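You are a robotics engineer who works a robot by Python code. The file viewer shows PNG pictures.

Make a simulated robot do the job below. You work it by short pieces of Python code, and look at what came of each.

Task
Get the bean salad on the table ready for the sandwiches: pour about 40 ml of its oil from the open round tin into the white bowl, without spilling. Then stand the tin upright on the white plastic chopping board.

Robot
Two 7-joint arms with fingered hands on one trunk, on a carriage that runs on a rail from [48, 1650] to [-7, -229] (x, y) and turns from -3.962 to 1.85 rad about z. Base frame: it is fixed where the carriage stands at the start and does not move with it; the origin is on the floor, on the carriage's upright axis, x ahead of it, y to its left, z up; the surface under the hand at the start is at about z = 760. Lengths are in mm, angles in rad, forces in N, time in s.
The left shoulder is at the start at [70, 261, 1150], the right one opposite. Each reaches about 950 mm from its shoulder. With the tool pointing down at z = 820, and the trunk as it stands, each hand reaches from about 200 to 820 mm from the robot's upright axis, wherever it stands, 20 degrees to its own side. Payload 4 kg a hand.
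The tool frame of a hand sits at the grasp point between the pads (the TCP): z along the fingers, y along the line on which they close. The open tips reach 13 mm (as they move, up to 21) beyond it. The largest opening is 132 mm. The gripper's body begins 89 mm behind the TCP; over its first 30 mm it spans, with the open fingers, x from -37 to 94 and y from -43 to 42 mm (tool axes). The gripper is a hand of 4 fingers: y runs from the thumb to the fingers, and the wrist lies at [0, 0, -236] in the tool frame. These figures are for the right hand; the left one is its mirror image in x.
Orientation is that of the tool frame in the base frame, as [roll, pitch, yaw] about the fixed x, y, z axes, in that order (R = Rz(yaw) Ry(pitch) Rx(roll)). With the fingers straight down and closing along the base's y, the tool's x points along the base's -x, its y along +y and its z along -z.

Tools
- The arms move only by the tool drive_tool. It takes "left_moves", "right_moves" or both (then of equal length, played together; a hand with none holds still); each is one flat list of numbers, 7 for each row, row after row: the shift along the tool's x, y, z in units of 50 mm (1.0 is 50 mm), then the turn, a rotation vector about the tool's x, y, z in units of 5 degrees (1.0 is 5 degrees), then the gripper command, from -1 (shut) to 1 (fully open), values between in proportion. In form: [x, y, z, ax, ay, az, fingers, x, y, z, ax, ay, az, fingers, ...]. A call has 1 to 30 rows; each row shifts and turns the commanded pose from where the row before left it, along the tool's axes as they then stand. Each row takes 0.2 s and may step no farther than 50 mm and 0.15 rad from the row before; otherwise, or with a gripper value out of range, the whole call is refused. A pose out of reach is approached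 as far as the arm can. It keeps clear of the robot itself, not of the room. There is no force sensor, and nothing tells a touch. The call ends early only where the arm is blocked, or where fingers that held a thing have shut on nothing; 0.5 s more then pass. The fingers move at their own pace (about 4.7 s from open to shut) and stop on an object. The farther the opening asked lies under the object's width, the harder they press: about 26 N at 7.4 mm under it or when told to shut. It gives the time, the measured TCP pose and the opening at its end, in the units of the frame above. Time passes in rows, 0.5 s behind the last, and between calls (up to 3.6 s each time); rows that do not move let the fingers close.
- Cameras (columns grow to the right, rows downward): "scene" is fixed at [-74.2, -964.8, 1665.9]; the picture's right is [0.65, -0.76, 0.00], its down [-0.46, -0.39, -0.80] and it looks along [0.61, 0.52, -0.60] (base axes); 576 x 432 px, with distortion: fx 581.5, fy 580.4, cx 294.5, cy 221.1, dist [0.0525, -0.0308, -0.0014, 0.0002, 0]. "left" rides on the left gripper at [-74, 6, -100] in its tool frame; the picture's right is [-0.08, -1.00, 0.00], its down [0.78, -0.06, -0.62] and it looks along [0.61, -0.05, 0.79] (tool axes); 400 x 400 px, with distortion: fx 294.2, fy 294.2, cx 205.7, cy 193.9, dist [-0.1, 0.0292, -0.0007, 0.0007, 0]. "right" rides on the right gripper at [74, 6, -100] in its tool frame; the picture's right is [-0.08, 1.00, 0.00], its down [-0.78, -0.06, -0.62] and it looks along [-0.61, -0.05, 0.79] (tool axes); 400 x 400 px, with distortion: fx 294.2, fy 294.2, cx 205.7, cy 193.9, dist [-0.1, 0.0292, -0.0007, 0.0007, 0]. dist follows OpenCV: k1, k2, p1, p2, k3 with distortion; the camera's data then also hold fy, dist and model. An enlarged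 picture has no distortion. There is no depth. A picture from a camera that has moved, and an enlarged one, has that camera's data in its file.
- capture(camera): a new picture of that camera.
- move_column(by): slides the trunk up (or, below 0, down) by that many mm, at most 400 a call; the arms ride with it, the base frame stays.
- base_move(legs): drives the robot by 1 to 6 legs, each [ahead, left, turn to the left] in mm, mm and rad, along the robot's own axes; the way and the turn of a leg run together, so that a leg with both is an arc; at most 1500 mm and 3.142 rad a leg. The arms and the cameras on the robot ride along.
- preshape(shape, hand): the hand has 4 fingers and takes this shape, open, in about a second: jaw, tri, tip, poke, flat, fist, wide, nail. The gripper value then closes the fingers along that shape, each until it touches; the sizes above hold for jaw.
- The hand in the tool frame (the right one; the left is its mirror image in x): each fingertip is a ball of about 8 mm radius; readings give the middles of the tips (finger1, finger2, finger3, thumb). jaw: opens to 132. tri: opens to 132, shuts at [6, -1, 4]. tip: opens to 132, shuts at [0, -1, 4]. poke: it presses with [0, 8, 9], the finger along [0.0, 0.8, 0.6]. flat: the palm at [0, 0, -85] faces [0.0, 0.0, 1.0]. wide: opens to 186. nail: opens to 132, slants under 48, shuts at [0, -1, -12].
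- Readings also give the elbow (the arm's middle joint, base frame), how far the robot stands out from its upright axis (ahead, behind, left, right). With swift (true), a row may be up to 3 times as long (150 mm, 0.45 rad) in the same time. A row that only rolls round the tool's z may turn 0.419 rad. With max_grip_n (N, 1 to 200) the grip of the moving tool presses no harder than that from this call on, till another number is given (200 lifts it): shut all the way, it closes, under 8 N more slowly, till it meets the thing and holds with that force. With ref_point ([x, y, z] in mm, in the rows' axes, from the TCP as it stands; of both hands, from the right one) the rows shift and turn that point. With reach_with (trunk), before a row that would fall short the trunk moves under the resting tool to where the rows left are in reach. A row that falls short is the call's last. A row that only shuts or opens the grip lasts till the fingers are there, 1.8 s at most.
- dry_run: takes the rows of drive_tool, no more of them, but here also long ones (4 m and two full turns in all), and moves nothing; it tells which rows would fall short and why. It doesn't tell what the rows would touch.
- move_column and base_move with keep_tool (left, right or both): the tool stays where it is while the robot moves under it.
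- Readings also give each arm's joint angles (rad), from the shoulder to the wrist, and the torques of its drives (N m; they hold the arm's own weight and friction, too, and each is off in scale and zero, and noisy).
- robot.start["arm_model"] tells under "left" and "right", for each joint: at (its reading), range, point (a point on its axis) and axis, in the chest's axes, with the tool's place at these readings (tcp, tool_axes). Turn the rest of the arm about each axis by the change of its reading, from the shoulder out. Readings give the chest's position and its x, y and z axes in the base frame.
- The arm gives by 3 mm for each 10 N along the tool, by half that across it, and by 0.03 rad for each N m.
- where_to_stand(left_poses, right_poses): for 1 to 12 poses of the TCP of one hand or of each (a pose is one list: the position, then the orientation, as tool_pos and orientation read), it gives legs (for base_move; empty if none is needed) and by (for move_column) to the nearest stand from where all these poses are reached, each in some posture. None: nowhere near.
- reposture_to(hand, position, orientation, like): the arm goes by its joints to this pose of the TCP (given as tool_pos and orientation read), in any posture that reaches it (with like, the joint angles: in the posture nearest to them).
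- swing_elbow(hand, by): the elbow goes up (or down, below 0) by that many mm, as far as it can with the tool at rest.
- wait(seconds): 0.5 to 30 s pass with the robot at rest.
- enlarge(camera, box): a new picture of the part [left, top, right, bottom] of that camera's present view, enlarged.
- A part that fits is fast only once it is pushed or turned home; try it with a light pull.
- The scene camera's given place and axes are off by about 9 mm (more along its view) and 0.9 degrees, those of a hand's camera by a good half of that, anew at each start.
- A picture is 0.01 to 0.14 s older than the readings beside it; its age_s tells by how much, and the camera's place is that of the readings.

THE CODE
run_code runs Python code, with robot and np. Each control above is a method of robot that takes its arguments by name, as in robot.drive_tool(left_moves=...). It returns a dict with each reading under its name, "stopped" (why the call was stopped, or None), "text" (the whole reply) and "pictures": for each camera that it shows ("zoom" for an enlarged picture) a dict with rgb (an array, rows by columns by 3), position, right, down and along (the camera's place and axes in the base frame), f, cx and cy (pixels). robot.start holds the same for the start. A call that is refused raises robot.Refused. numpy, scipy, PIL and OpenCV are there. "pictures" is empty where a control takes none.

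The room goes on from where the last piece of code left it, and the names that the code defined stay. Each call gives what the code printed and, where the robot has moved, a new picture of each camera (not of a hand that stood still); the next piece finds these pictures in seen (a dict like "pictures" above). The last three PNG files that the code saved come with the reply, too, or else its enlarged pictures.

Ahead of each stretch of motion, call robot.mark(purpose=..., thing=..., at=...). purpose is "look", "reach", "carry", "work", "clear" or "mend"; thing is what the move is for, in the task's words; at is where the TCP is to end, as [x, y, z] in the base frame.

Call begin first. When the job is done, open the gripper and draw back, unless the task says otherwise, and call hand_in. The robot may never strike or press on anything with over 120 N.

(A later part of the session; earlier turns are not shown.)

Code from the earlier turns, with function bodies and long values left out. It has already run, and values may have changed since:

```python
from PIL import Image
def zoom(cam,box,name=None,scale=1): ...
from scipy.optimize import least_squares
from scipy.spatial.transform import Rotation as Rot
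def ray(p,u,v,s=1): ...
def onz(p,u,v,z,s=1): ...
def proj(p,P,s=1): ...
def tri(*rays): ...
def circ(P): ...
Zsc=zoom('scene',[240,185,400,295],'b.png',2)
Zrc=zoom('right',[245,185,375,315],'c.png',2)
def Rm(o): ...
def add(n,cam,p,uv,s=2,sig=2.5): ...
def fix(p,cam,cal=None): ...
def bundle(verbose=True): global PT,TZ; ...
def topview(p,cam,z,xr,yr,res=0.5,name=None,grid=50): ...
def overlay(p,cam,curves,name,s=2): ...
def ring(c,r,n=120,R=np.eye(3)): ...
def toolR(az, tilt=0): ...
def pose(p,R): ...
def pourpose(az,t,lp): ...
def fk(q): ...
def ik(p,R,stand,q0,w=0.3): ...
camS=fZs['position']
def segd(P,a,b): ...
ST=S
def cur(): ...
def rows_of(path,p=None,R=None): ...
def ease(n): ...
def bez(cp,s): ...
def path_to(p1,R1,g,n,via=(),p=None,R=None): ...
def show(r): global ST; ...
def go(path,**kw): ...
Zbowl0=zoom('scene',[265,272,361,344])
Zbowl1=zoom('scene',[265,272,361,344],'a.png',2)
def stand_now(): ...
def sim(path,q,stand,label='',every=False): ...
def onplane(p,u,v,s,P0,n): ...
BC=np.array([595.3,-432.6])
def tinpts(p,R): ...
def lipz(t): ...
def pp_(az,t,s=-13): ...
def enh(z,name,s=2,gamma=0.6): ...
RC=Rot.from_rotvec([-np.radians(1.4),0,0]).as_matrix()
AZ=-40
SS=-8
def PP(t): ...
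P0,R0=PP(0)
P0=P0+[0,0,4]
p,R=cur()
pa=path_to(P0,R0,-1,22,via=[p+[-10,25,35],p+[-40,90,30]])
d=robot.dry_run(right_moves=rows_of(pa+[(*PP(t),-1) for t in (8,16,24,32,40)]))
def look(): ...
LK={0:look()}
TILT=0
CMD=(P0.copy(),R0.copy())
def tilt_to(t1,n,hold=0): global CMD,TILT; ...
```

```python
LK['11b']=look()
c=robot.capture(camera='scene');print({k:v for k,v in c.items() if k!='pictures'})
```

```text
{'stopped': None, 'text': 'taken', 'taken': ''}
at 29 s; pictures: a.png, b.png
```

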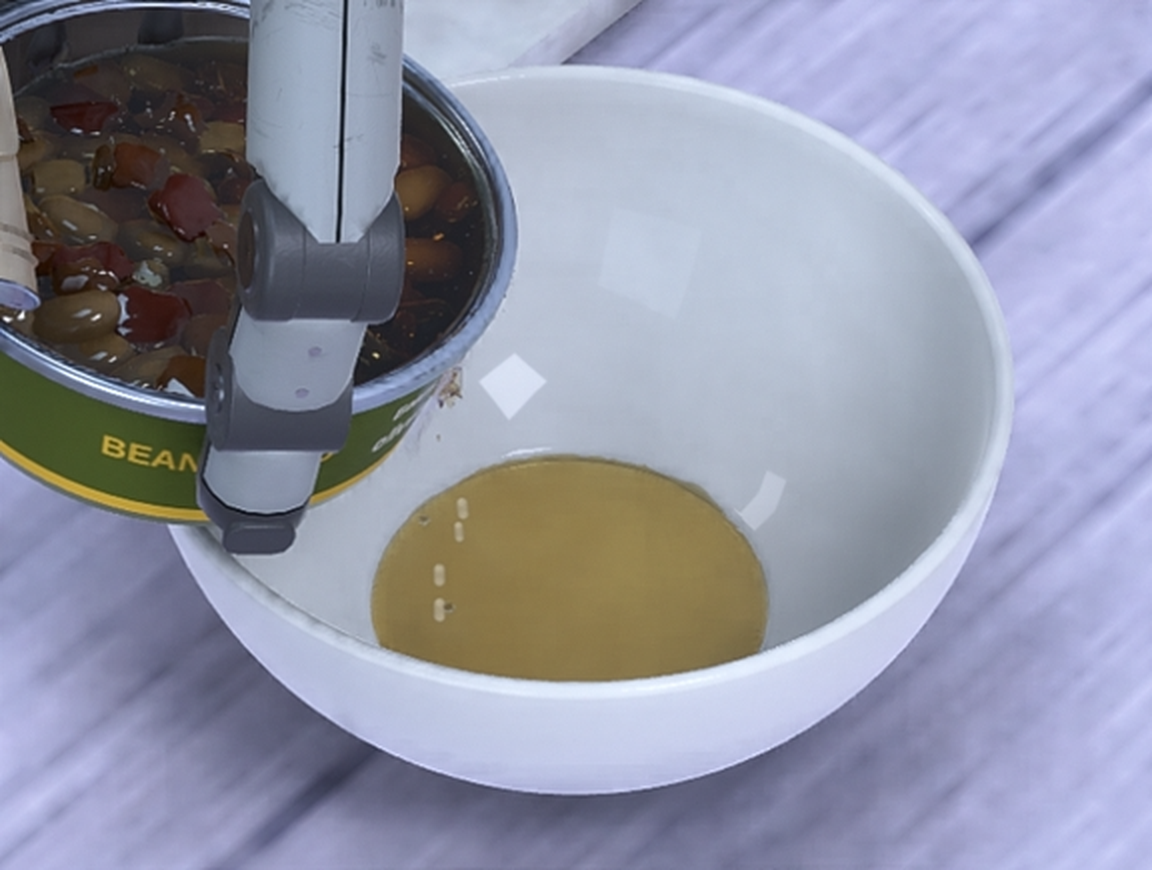

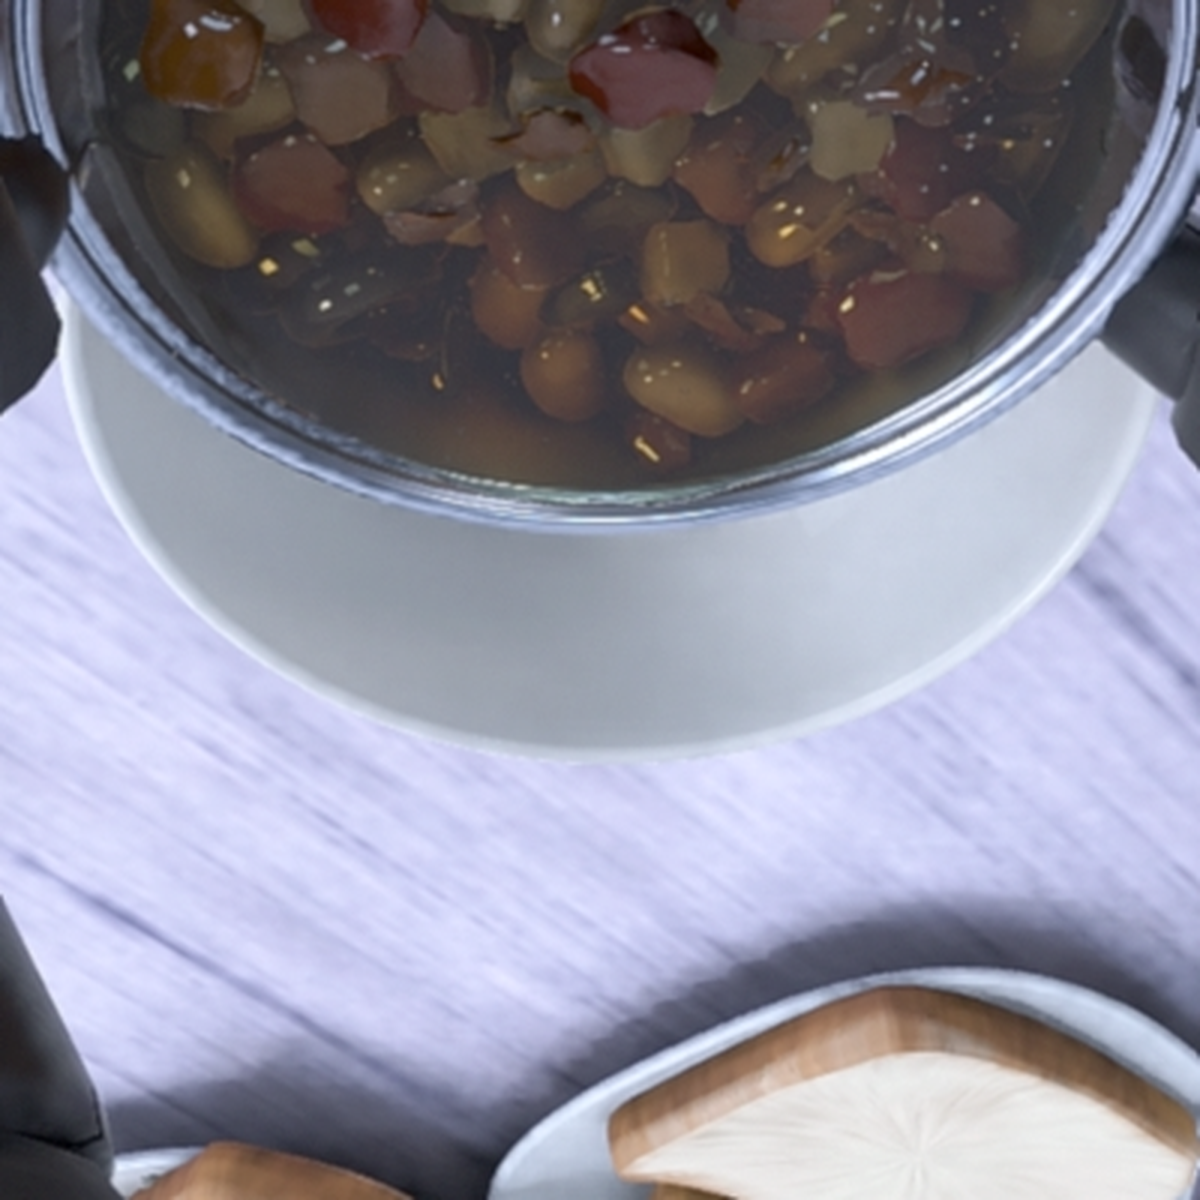

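```python
from scipy.ndimage import map_coordinates,gaussian_filter
def floor_ring(z):
    f=fix(z,'scene');g=gaussian_filter(z['rgb'].astype(float).mean(2),0.7);pts=[]
    for a in np.radians(np.arange(-65,140,4)):
        rr_=np.arange(32,38,0.05);P=np.stack([BC[0]+rr_*np.cos(a),BC[1]+rr_*np.sin(a),0*rr_+767.5],1);uv=proj(f,P)
        v=map_coordinates(g,[uv[:,1],uv[:,0]],order=3);pts.append(uv[np.argmin(v)])
    return np.array(pts)
vdir=(BC-camS[:2]);vdir/=np.linalg.norm(vdir);side=np.array([vdir[1],-vdir[0]])
def fit_rz(z,pts):
    f=fix(z,'scene');rays=np.array([ray(f,*q)[1] for q in pts]);o=f['position']
    def res(x):
        P=o+rays*((x[1]-o[2])/rays[:,2:]);return np.linalg.norm(P[:,:2]-BC-side*x[2],axis=1)-x[0]
    r=least_squares(res,[38,770,0],loss='soft_l1',f_scale=0.2);return r.x,np.median(np.abs(r.fun))
def pool(z,name=None):
    f=fix(z,'scene');a_=z['rgb'].astype(float);yel=gaussian_filter((a_[...,0]-a_[...,2]),0.7);pts=[]
    for a in np.radians(np.arange(-50,126,3)):
        rr_=np.arange(26,68,0.05);P=np.stack([BC[0]+rr_*np.cos(a),BC[1]+rr_*np.sin(a),0*rr_+769],1);uv=proj(f,P)
        v=map_coordinates(yel,[uv[:,1],uv[:,0]],order=1)
        i=np.argmax(v<15)
        if i>0: pts.append(uv[i])
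    pts=np.array(pts);x,e=fit_rz(z,pts)
    if name: overlay(z,'scene',[ring([*(BC+side*x[2]),x[1]],x[0])],name)
    return x,e
for z in (Zbowl0,Zbowl1,LK[0][0]): print('floor',fit_rz(z,floor_ring(z)))
print('pool',pool(LK['11b'][0]))
z=zoom('scene',[265,272,361,344]);print('pool now',pool(z,'a.png'));LK['11c']=(z,)
```

```text
floor (array([ 34.38 , 768.105,   0.049]), np.float64(0.0478546871960468))
floor (array([ 34.414, 768.07 ,   0.045]), np.float64(0.04848541261393535))
floor (array([ 34.246, 768.259,   0.171]), np.float64(0.09477842955103455))
pool (array([ 34.189, 769.908,   0.092]), np.float64(0.168990933702446))
pool now (array([ 35.184, 770.368,  -0.039]), np.float64(0.06399268789554924))
at 33 s; pictures: a.png
```

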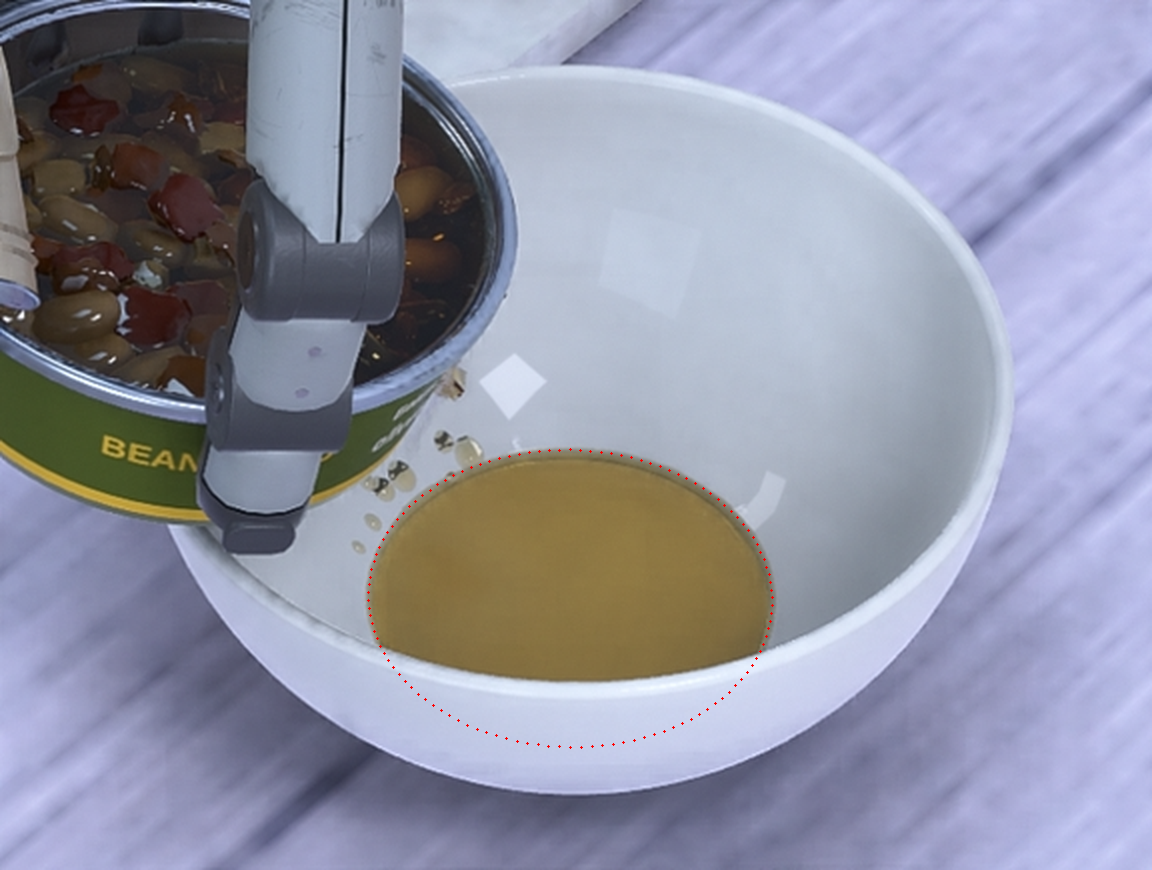

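```python
SS=-2
robot.mark(purpose='work',thing='pour oil from the tin into the white bowl',at=PP(14)[0].round().tolist())
tilt_to(14,8,hold=8)
LK[14]=look();print(pool(LK[14][0]))
```

```text
stopped None
time 36.0
right_tool_pos [551.7, -395.1, 871.1]
right_orientation [3.116, -0.237, 2.448]
right_finger_gap 82.2
right_fingertips [[22.8, 46.7, 4.6], [0.1, 51.3, 4.8], [-23.1, 46.2, 4.6], [0.5, -57.7, 2.8]]
right_joint angles [-0.511, 2.243, -0.372, 1.703, -0.552, 0.859, 2.187]
right_joint torques [19.57, 20.2, 6.89, -3.52, 0.52, 0.31, 0.12]
right_elbow [353.5, -498.0, 1332.4]
robot x, y, heading [-2.4, -16.6, 0.294]
chest position [-0.8, -21.4, 1150.8]
(array([ 36.252, 771.545,  -0.051]), np.float64(0.1493346778399811))
at 36 s; pictures: scene, right, a.png, b.png
```

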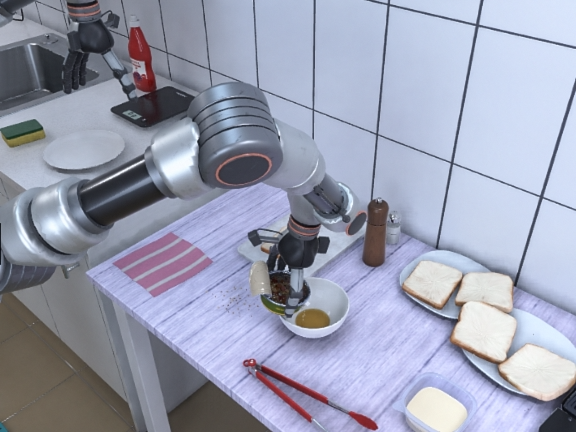

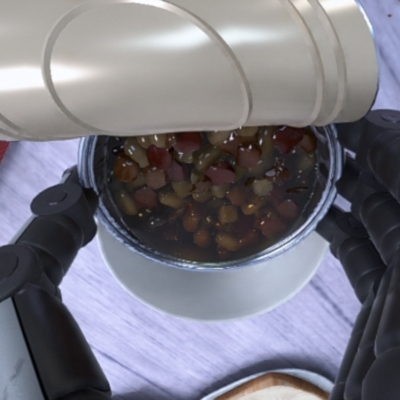

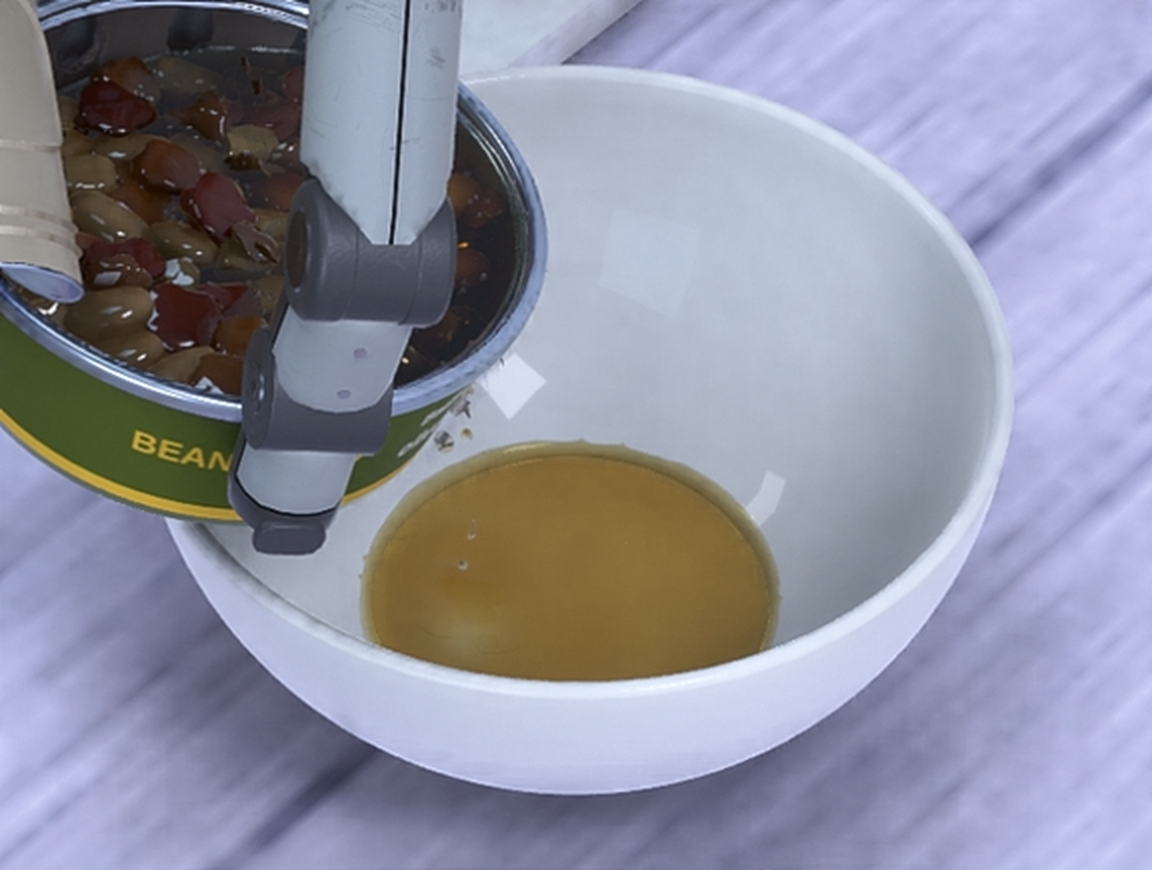

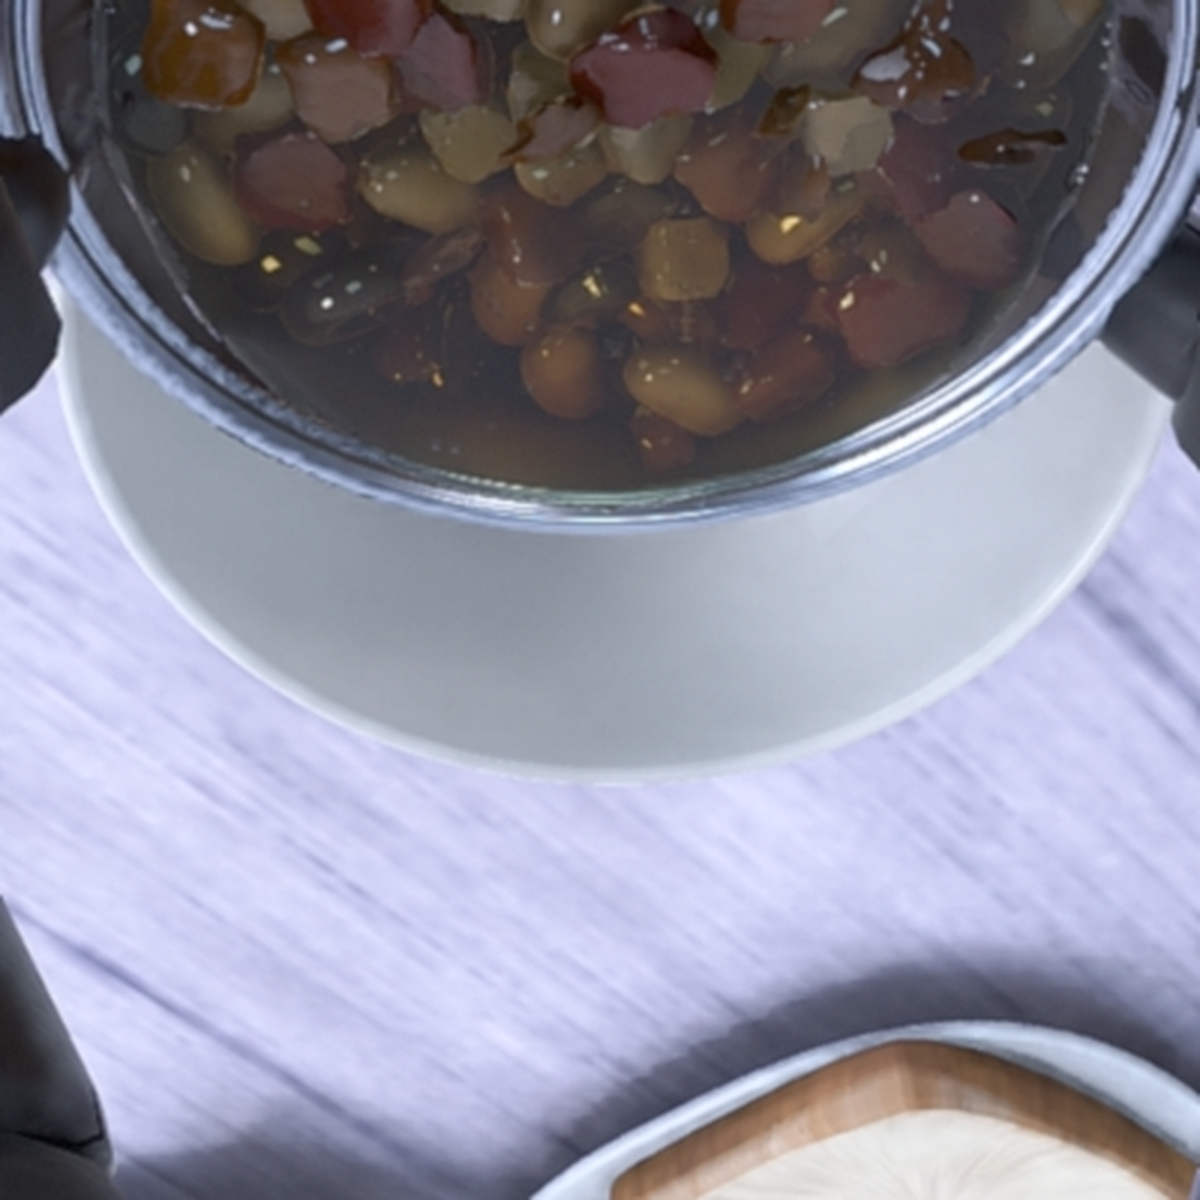

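```python
z=zoom('scene',[265,272,361,344]);print('pool before',pool(z));LK['14b']=(z,)
robot.mark(purpose='work',thing='pour oil from the tin into the white bowl',at=PP(19)[0].round().tolist())
tilt_to(19,10,hold=6)
LK[19]=look();print(pool(LK[19][0]))
```

```text
pool before (array([ 38.547, 773.759,  -0.016]), np.float64(0.1311283482682768))
stopped None
time 43.3
right_tool_pos [553.3, -396.4, 871.5]
right_orientation [3.114, -0.325, 2.45]
right_finger_gap 82.2
right_fingertips [[22.8, 46.7, 4.6], [0.1, 51.3, 4.8], [-23.1, 46.2, 4.6], [0.5, -57.7, 2.8]]
right_joint angles [-0.564, 2.21, -0.328, 1.625, -0.496, 0.965, 2.131]
right_joint torques [20.21, 19.92, 7.0, -3.62, 0.49, 0.44, 0.0]
right_elbow [362.7, -504.1, 1316.6]
robot x, y, heading [-2.4, -16.6, 0.294]
chest position [-0.8, -21.4, 1150.8]
(array([ 41.511, 776.054,   0.052]), np.float64(0.20591873035974118))
at 44 s; pictures: scene, right, a.png, b.png
```

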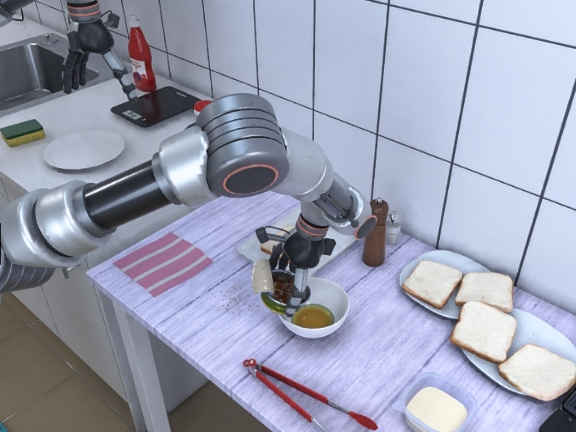

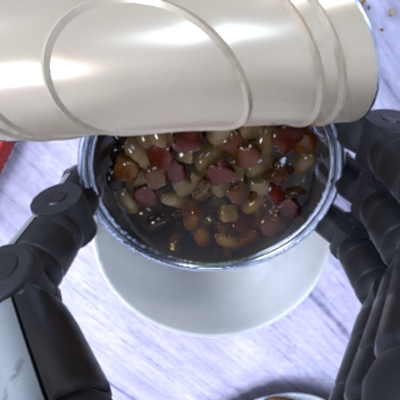

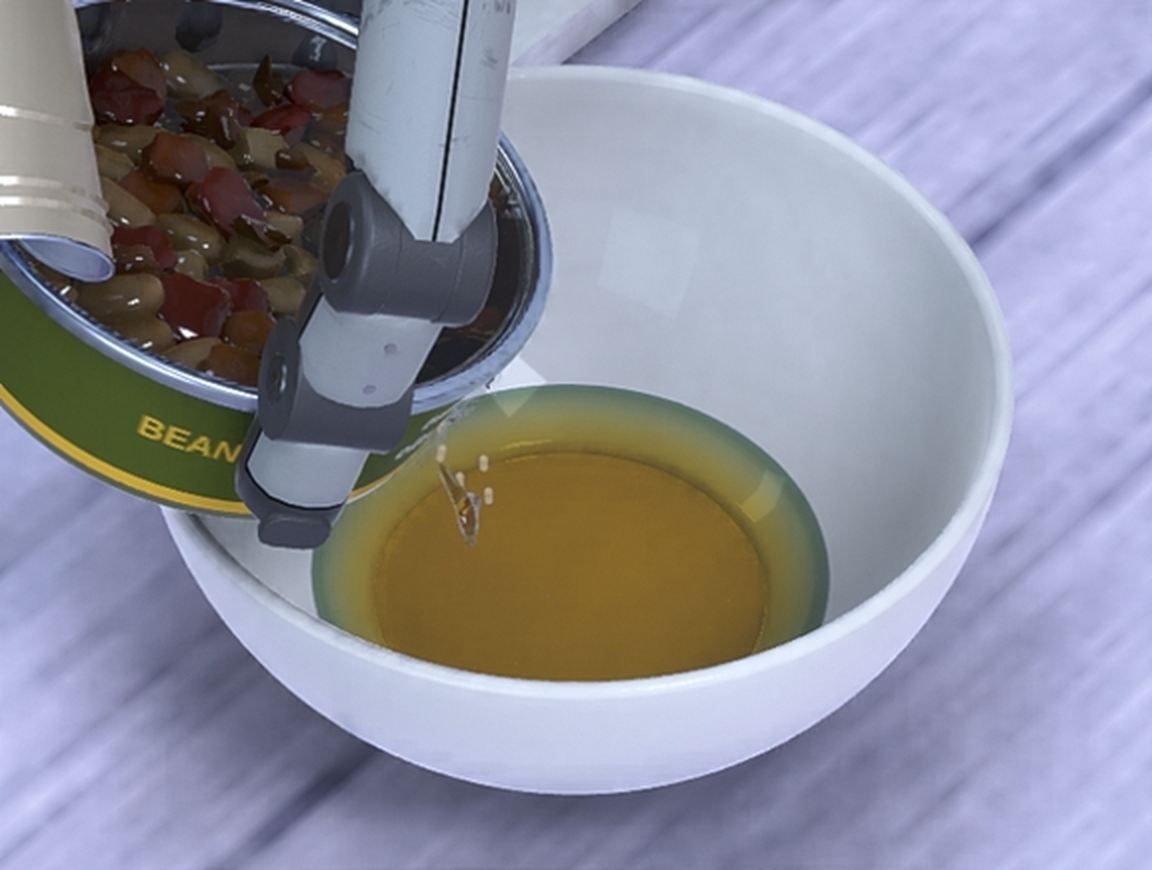

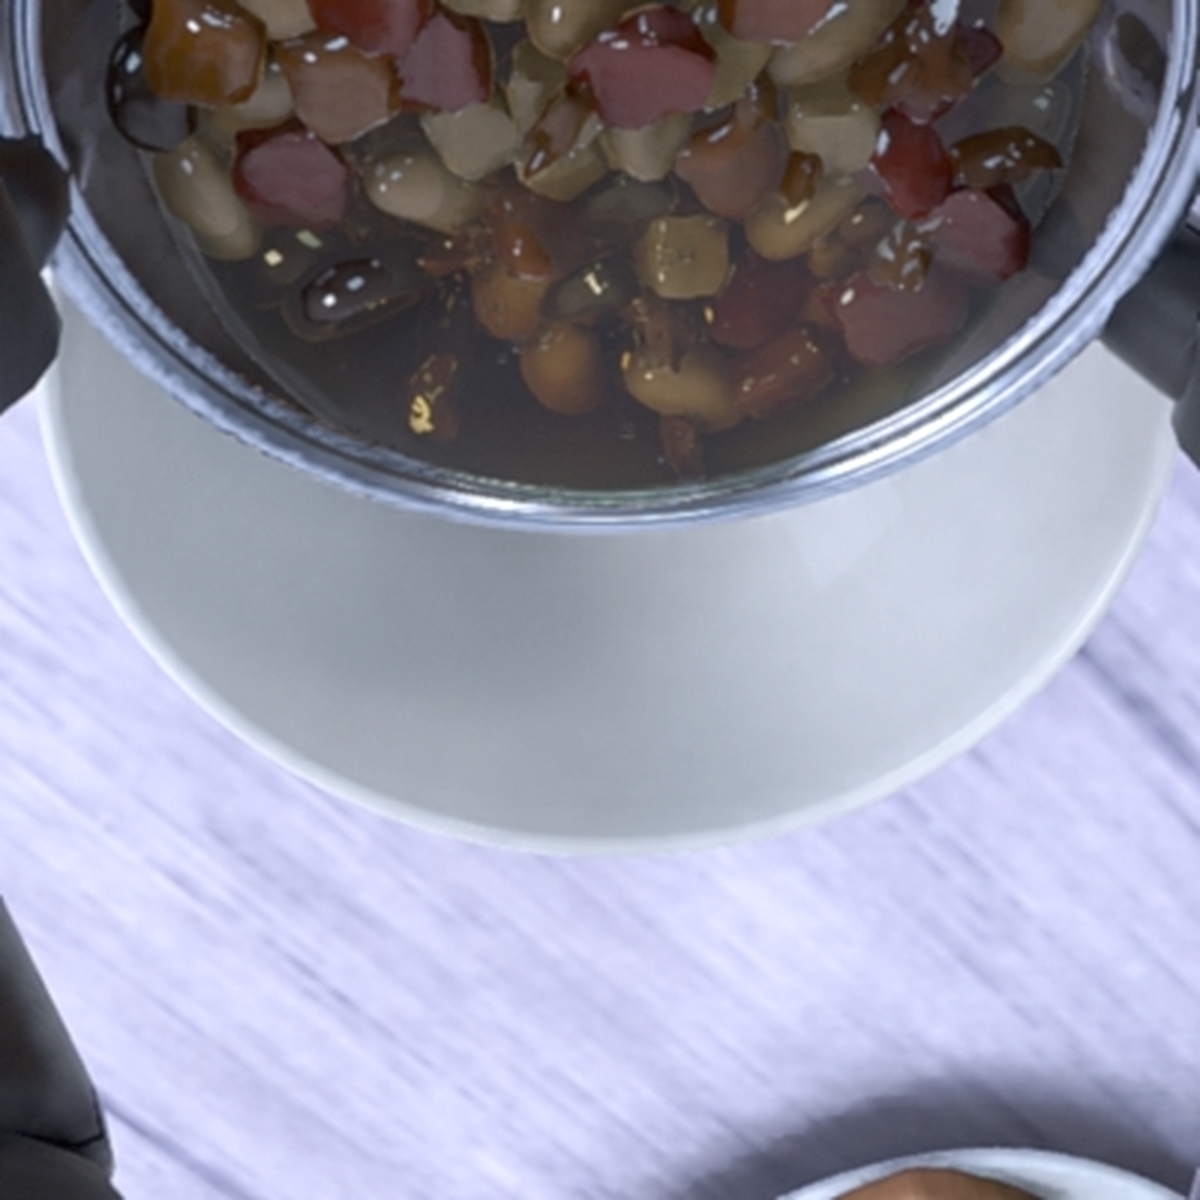

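```python
robot.mark(purpose='work',thing='stop pouring the oil',at=PP(5)[0].round().tolist())
pa=[(*PP(t),-1) for t in (17,14,11,8.5,6.7,5.5,5)]
r=robot.drive_tool(right_moves=rows_of(pa,*CMD));show(r);TILT=5;CMD=pa[-1][:2]
LK['back']=look()
def pool2(z,name=None,arange=(-50,126)):
    f=fix(z,'scene');a_=gaussian_filter(z['rgb'].astype(float)[...,2],0.6);pts=[]
    for a in np.radians(np.arange(*arange,3)):
        rr_=np.arange(26,66,0.05);P=np.stack([BC[0]+rr_*np.cos(a),BC[1]+rr_*np.sin(a),0*rr_+772],1);uv=proj(f,P)
        v=map_coordinates(a_,[uv[:,1],uv[:,0]],order=3)
        pts.append(uv[np.argmax(np.gradient(v))])
    pts=np.array(pts);x,e=fit_rz(z,pts)
    if name: overlay(z,'scene',[ring([*(BC+side*x[2]),x[1]],x[0])],name)
    return x,e
for k in ('11b','11c',14,'14b',19,'back'): print(k,pool2(LK[k][0]))
Image.fromarray(LK['14b'][0]['rgb']).resize((1152,870),Image.LANCZOS).save('c.png')
```

```text
stopped None
time 45.3
right_tool_pos [551.9, -394.4, 871.6]
right_orientation [3.116, -0.087, 2.45]
right_finger_gap 82.1
right_fingertips [[22.8, 46.7, 4.6], [0.1, 51.3, 4.8], [-23.1, 46.2, 4.6], [0.5, -57.7, 2.8]]
right_joint angles [-0.473, 2.321, -0.424, 1.817, -0.632, 0.67, 2.285]
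right_joint torques [19.58, 19.38, 5.54, -3.19, 0.36, 0.14, 0.11]
right_elbow [350.4, -484.2, 1358.2]
robot x, y, heading [-2.4, -16.6, 0.294]
chest position [-0.8, -21.2, 1150.8]
11b (array([ 37.529, 767.126,  -1.987]), np.float64(0.8234402852614835))
11c (array([ 56.804, 749.886,  -8.49 ]), np.float64(1.5951470827144973))
14 (array([ 46.572, 762.346,  -5.339]), np.float64(1.363901682982707))
14b (array([ 42.781, 774.262,  -0.689]), np.float64(0.2396962871030297))
19 (array([ 44.676, 777.319,   0.144]), np.float64(0.06354502430006193))
back (array([ 45.965, 777.215,  -0.47 ]), np.float64(0.15663638928919))
at 46 s; pictures: scene, right, a.png, b.png, c.png
```

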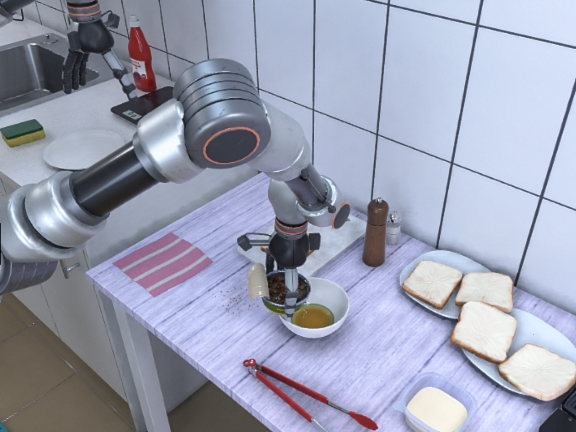

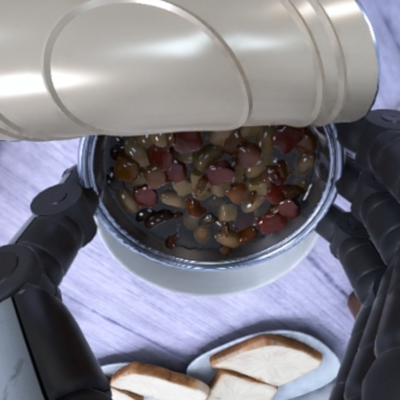

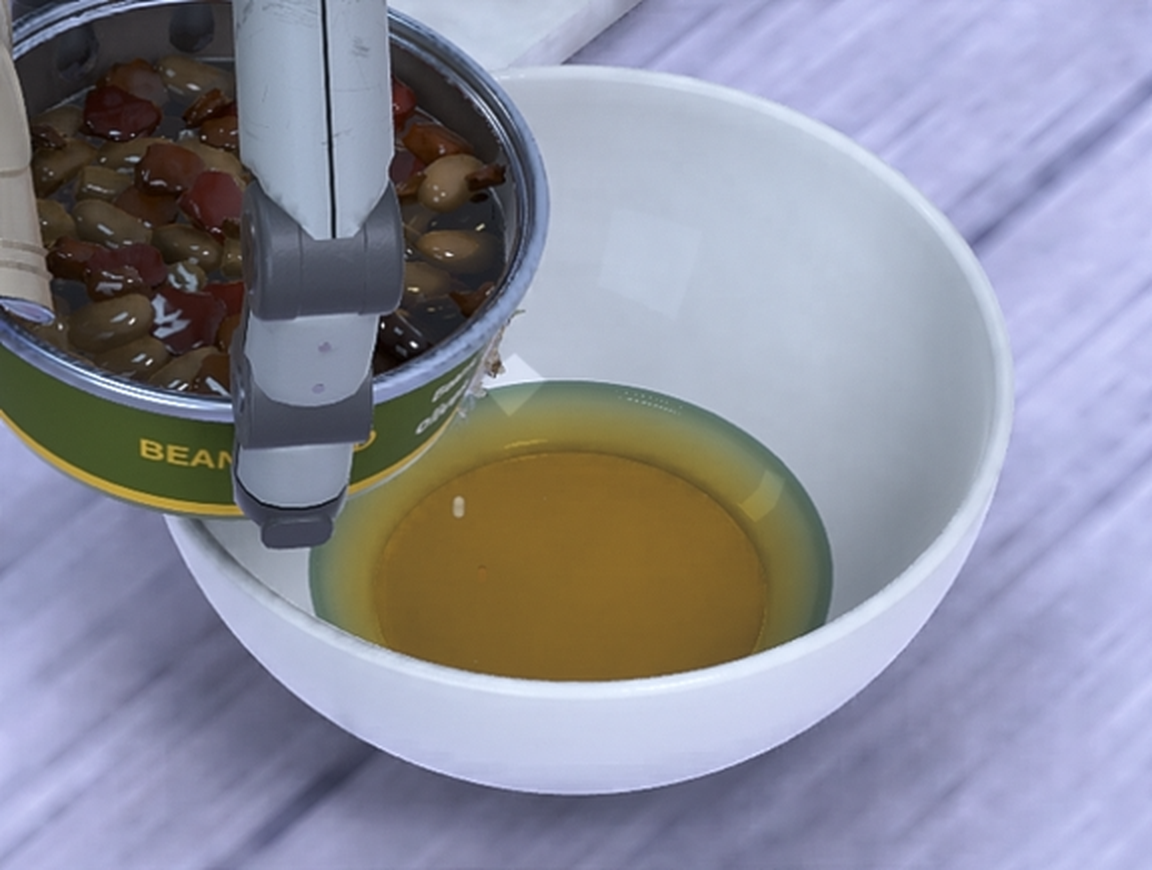

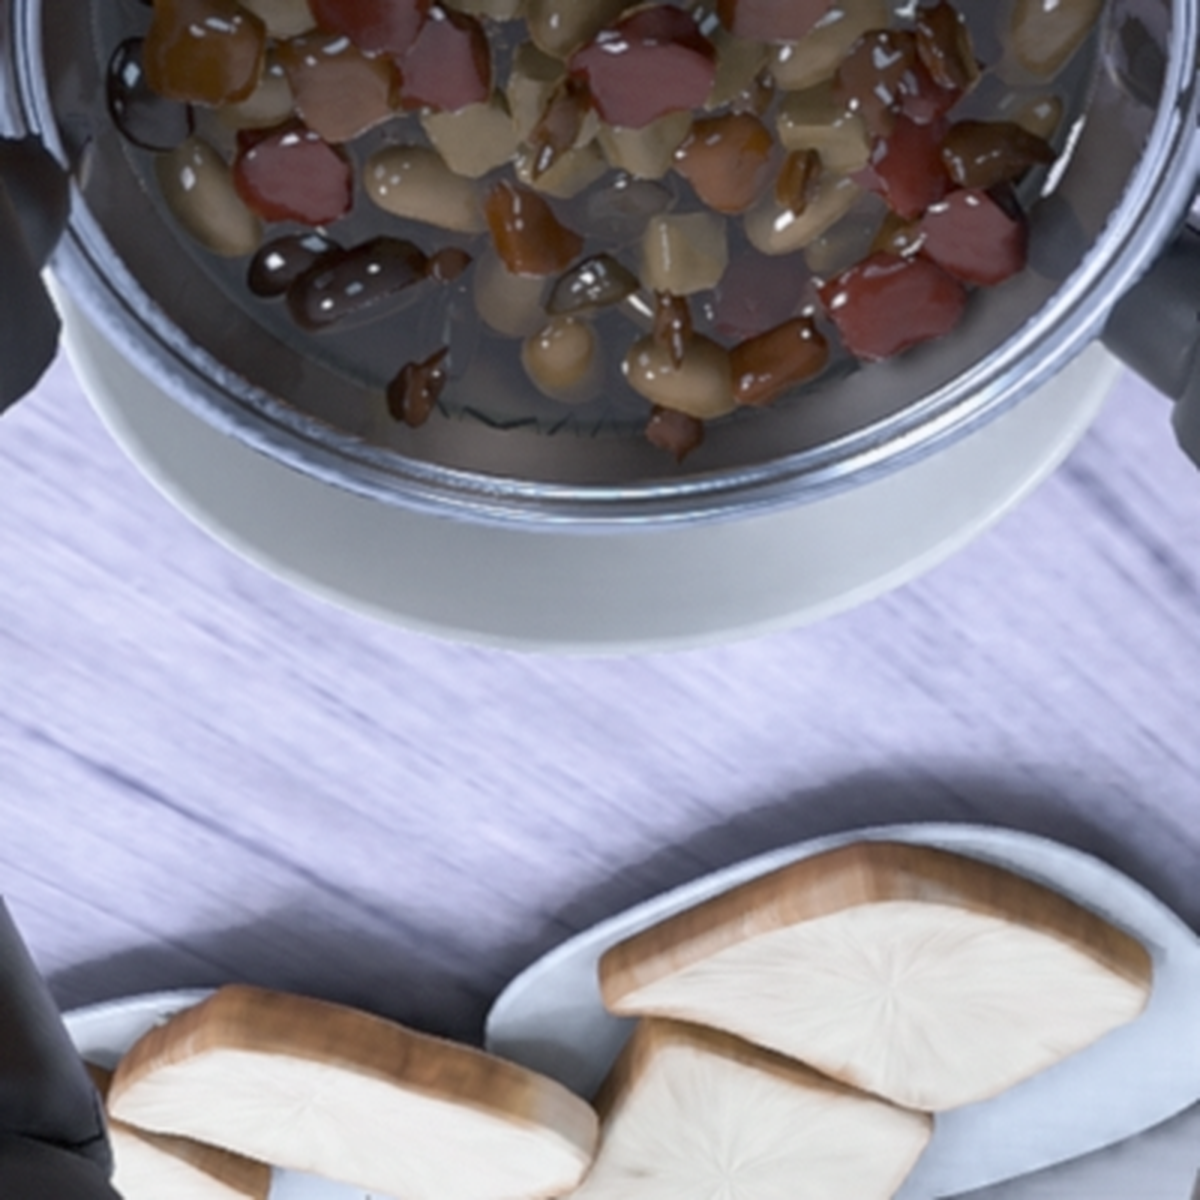

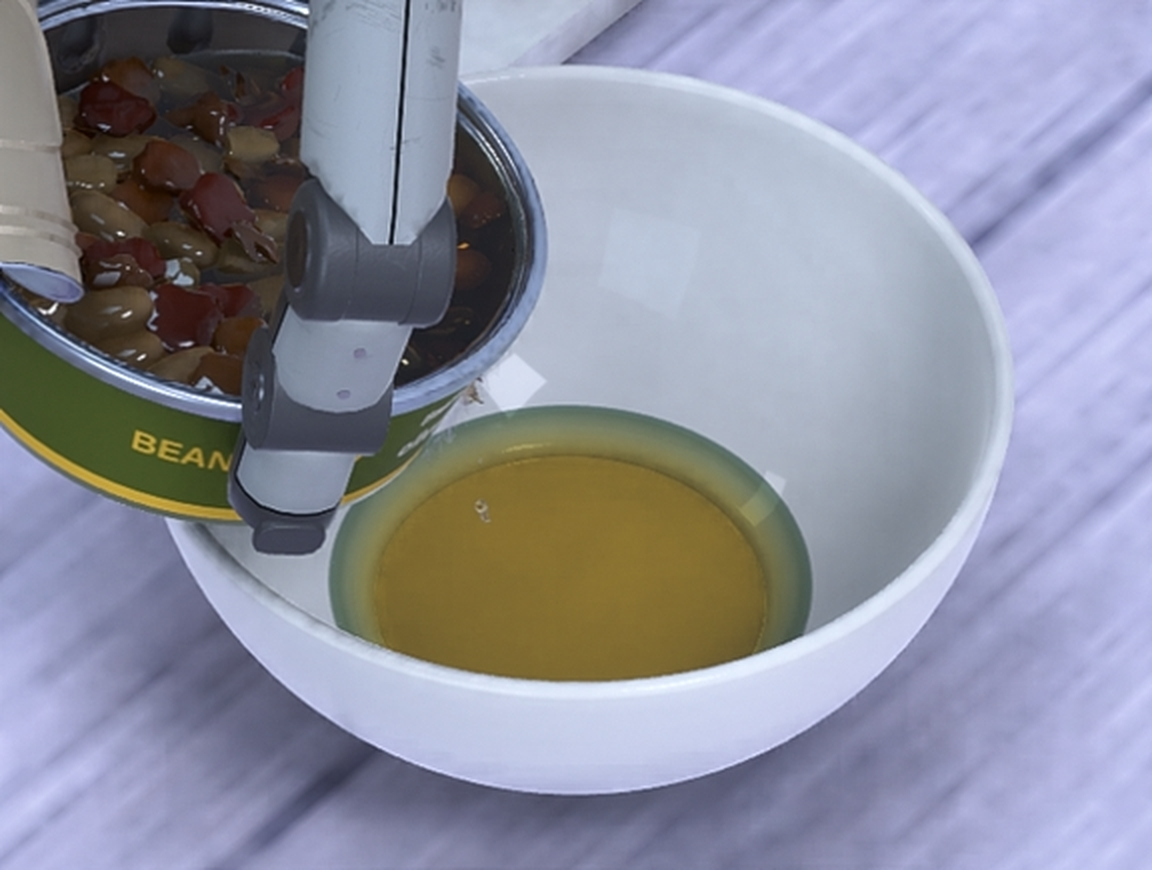

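```python
robot.mark(purpose='work',thing='let the tin drip off over the white bowl',at=ST['right_tool_pos'])
r=robot.wait(seconds=3);show(r)
LK['rest']=look()
def pool3(z,r0,z0,angs):
    f=fix(z,'scene');a_=gaussian_filter(z['rgb'].astype(float).mean(2),0.6);pts=[]
    for a in np.radians(angs):
        rr_=np.arange(r0-2.5,r0+2.5,0.02);P=np.stack([BC[0]+rr_*np.cos(a),BC[1]+rr_*np.sin(a),0*rr_+z0],1);uv=proj(f,P)
        v=map_coordinates(a_,[uv[:,1],uv[:,0]],order=3)
        pts.append(uv[np.argmax(np.gradient(v))])
    return fit_rz(z,np.array(pts))
angs=list(range(-62,44,2))+list(range(129,142,1))
for k,r0,z0 in (('11c',35.2,770.4),(14,36.4,771.6),('14b',41.7,775),(19,44.7,777.3),('back',45.2,777.8),('rest',45.2,777.8)): print(k,pool3(LK[k][0],r0,z0,angs))
```

```text
stopped None
time 48.8
right_tool_pos [552.1, -394.5, 871.5]
right_orientation [3.116, -0.088, 2.45]
right_finger_gap 82.1
right_fingertips [[22.8, 46.7, 4.6], [0.1, 51.3, 4.8], [-23.1, 46.2, 4.6], [0.5, -57.7, 2.8]]
right_joint angles [-0.473, 2.321, -0.424, 1.815, -0.632, 0.672, 2.285]
right_joint torques [19.47, 18.58, 5.72, -2.84, 0.43, 0.07, -0.07]
right_elbow [354.8, -483.9, 1355.6]
robot x, y, heading [-2.4, -16.6, 0.294]
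chest position [-0.8, -21.4, 1150.8]
11c (array([ 35.709, 770.377,   0.043]), np.float64(0.0618808166114313))
14 (array([ 36.747, 771.25 ,  -0.111]), np.float64(0.21515747853596068))
14b (array([ 42.091, 774.746,  -0.097]), np.float64(0.02250890424957319))
19 (array([ 45.034, 777.018,  -0.13 ]), np.float64(0.02618195697230874))
back (array([ 45.568, 777.448,  -0.089]), np.float64(0.01763833725592434))
rest (array([ 43.794, 777.192,  -0.082]), np.float64(0.03209058455933089))
at 49 s; pictures: scene, a.png, b.png
```

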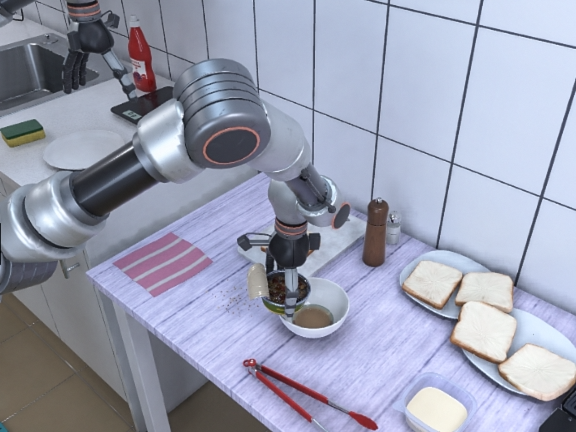

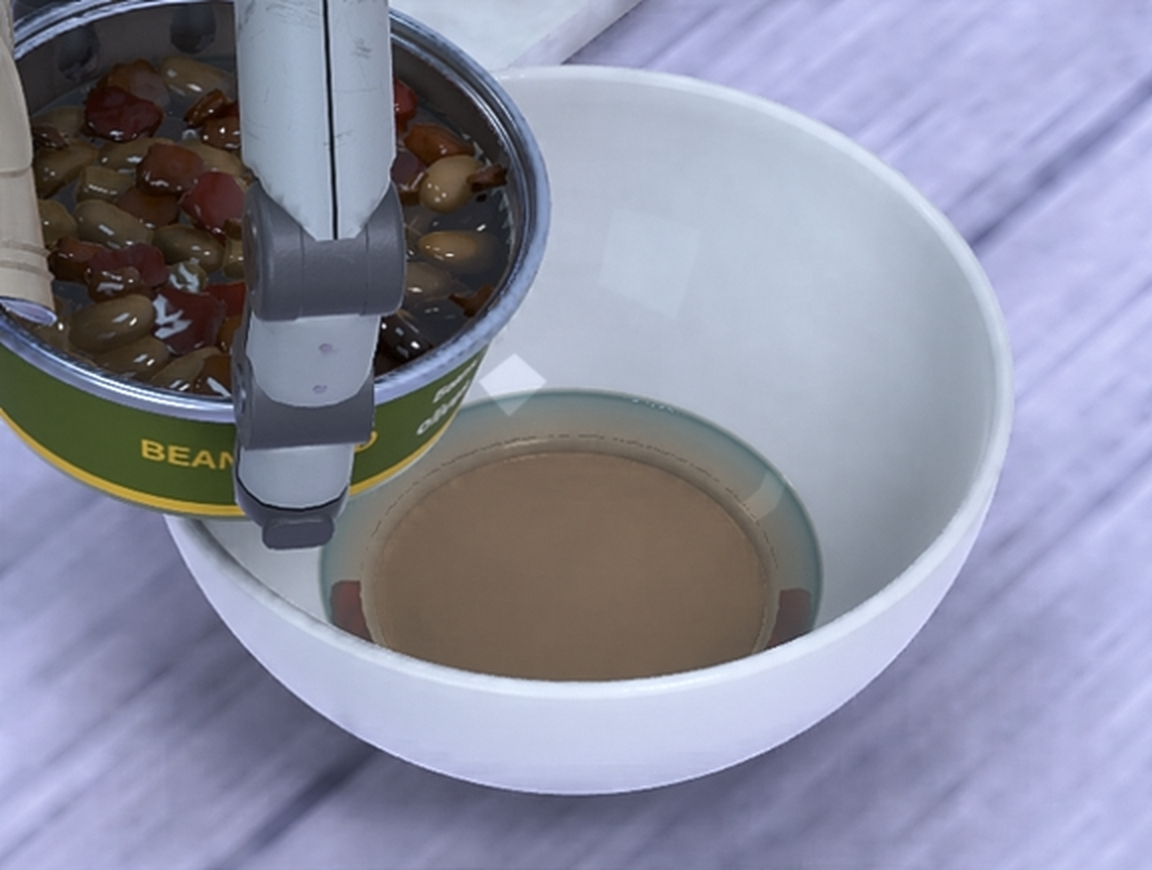

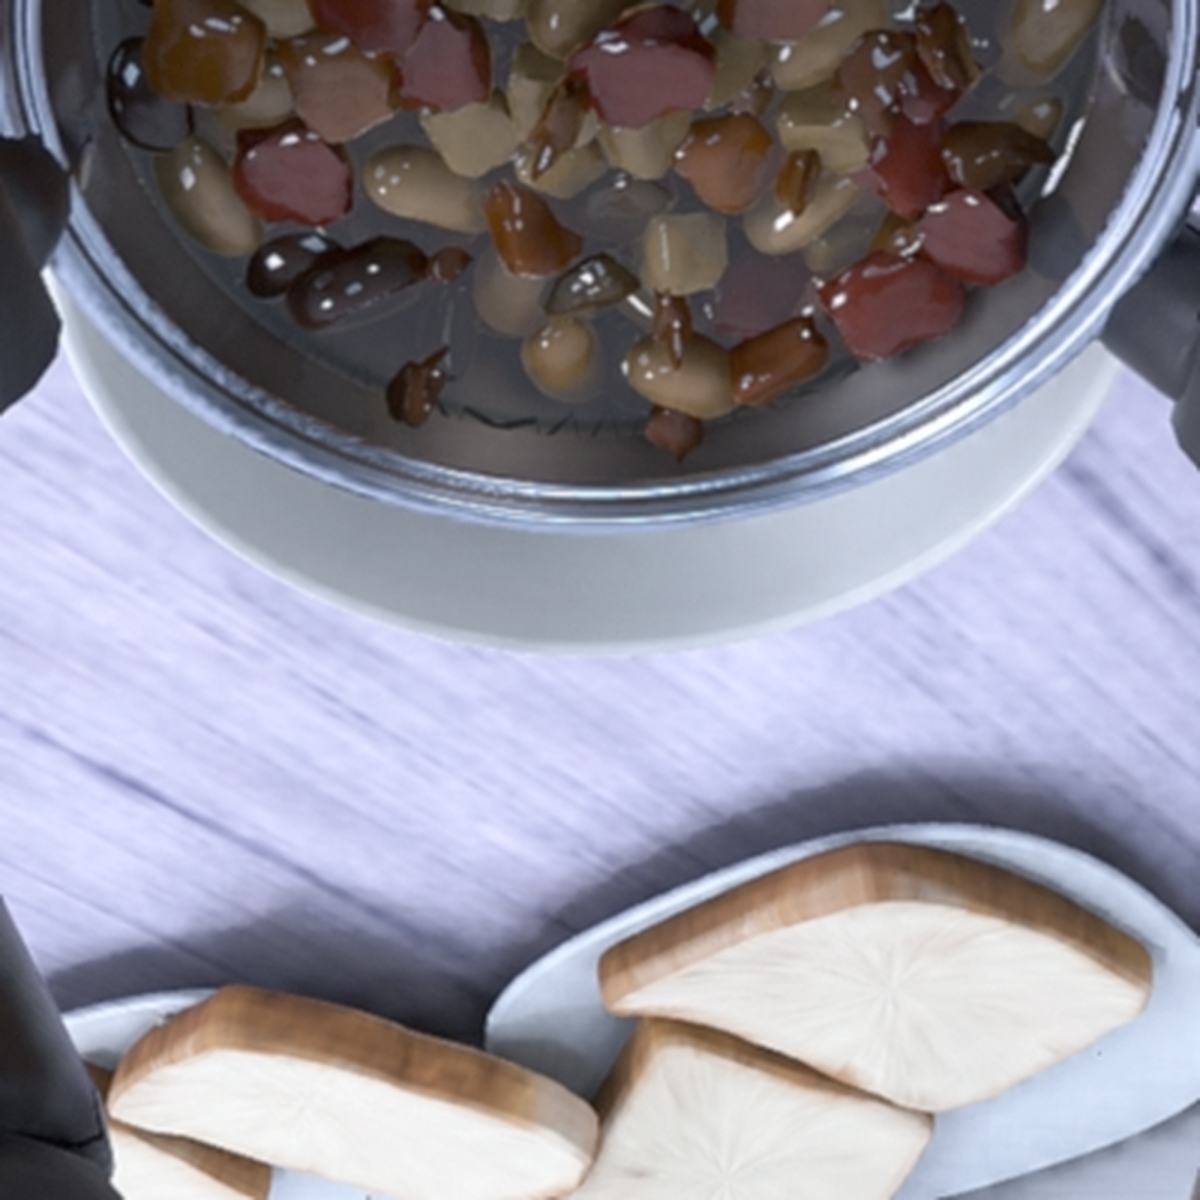

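```python
fsc,frc=fix(Zsc,'scene'),fix(Zrc,'right')
im=Image.fromarray(Zsc['rgb']).crop((230,170,470,370)).resize((1200,1000),Image.LANCZOS);im.save('a.png')
topview(Zsc,'scene',770,(630,1010),(-460,-100),0.4,'b.png',grid=20)
topview(Zrc,'right',770,(630,1010),(-460,-100),0.4,'c.png',grid=20)
print('bread far edge',[onz(fsc,*q,784,2).round() for q in [(305,345),(360,329),(430,342),(510,377),(570,413),(580,435)]])
print('bread far edge',[onz(frc,*q,784,2).round() for q in [(596,410),(555,447),(480,466),(380,478),(295,472),(262,440)]])
```

```text
bread far edge [array([ 785., -182.,  784.]), array([ 804., -191.,  784.]), array([ 814., -214.,  784.]), array([ 816., -248.,  784.]), array([ 814., -276.,  784.]), array([ 807., -286.,  784.])]
bread far edge [array([ 785., -181.,  784.]), array([ 804., -191.,  784.]), array([ 813., -215.,  784.]), array([ 817., -249.,  784.]), array([ 812., -279.,  784.]), array([ 794., -293.,  784.])]
at 49 s; pictures: a.png, b.png, c.png
```

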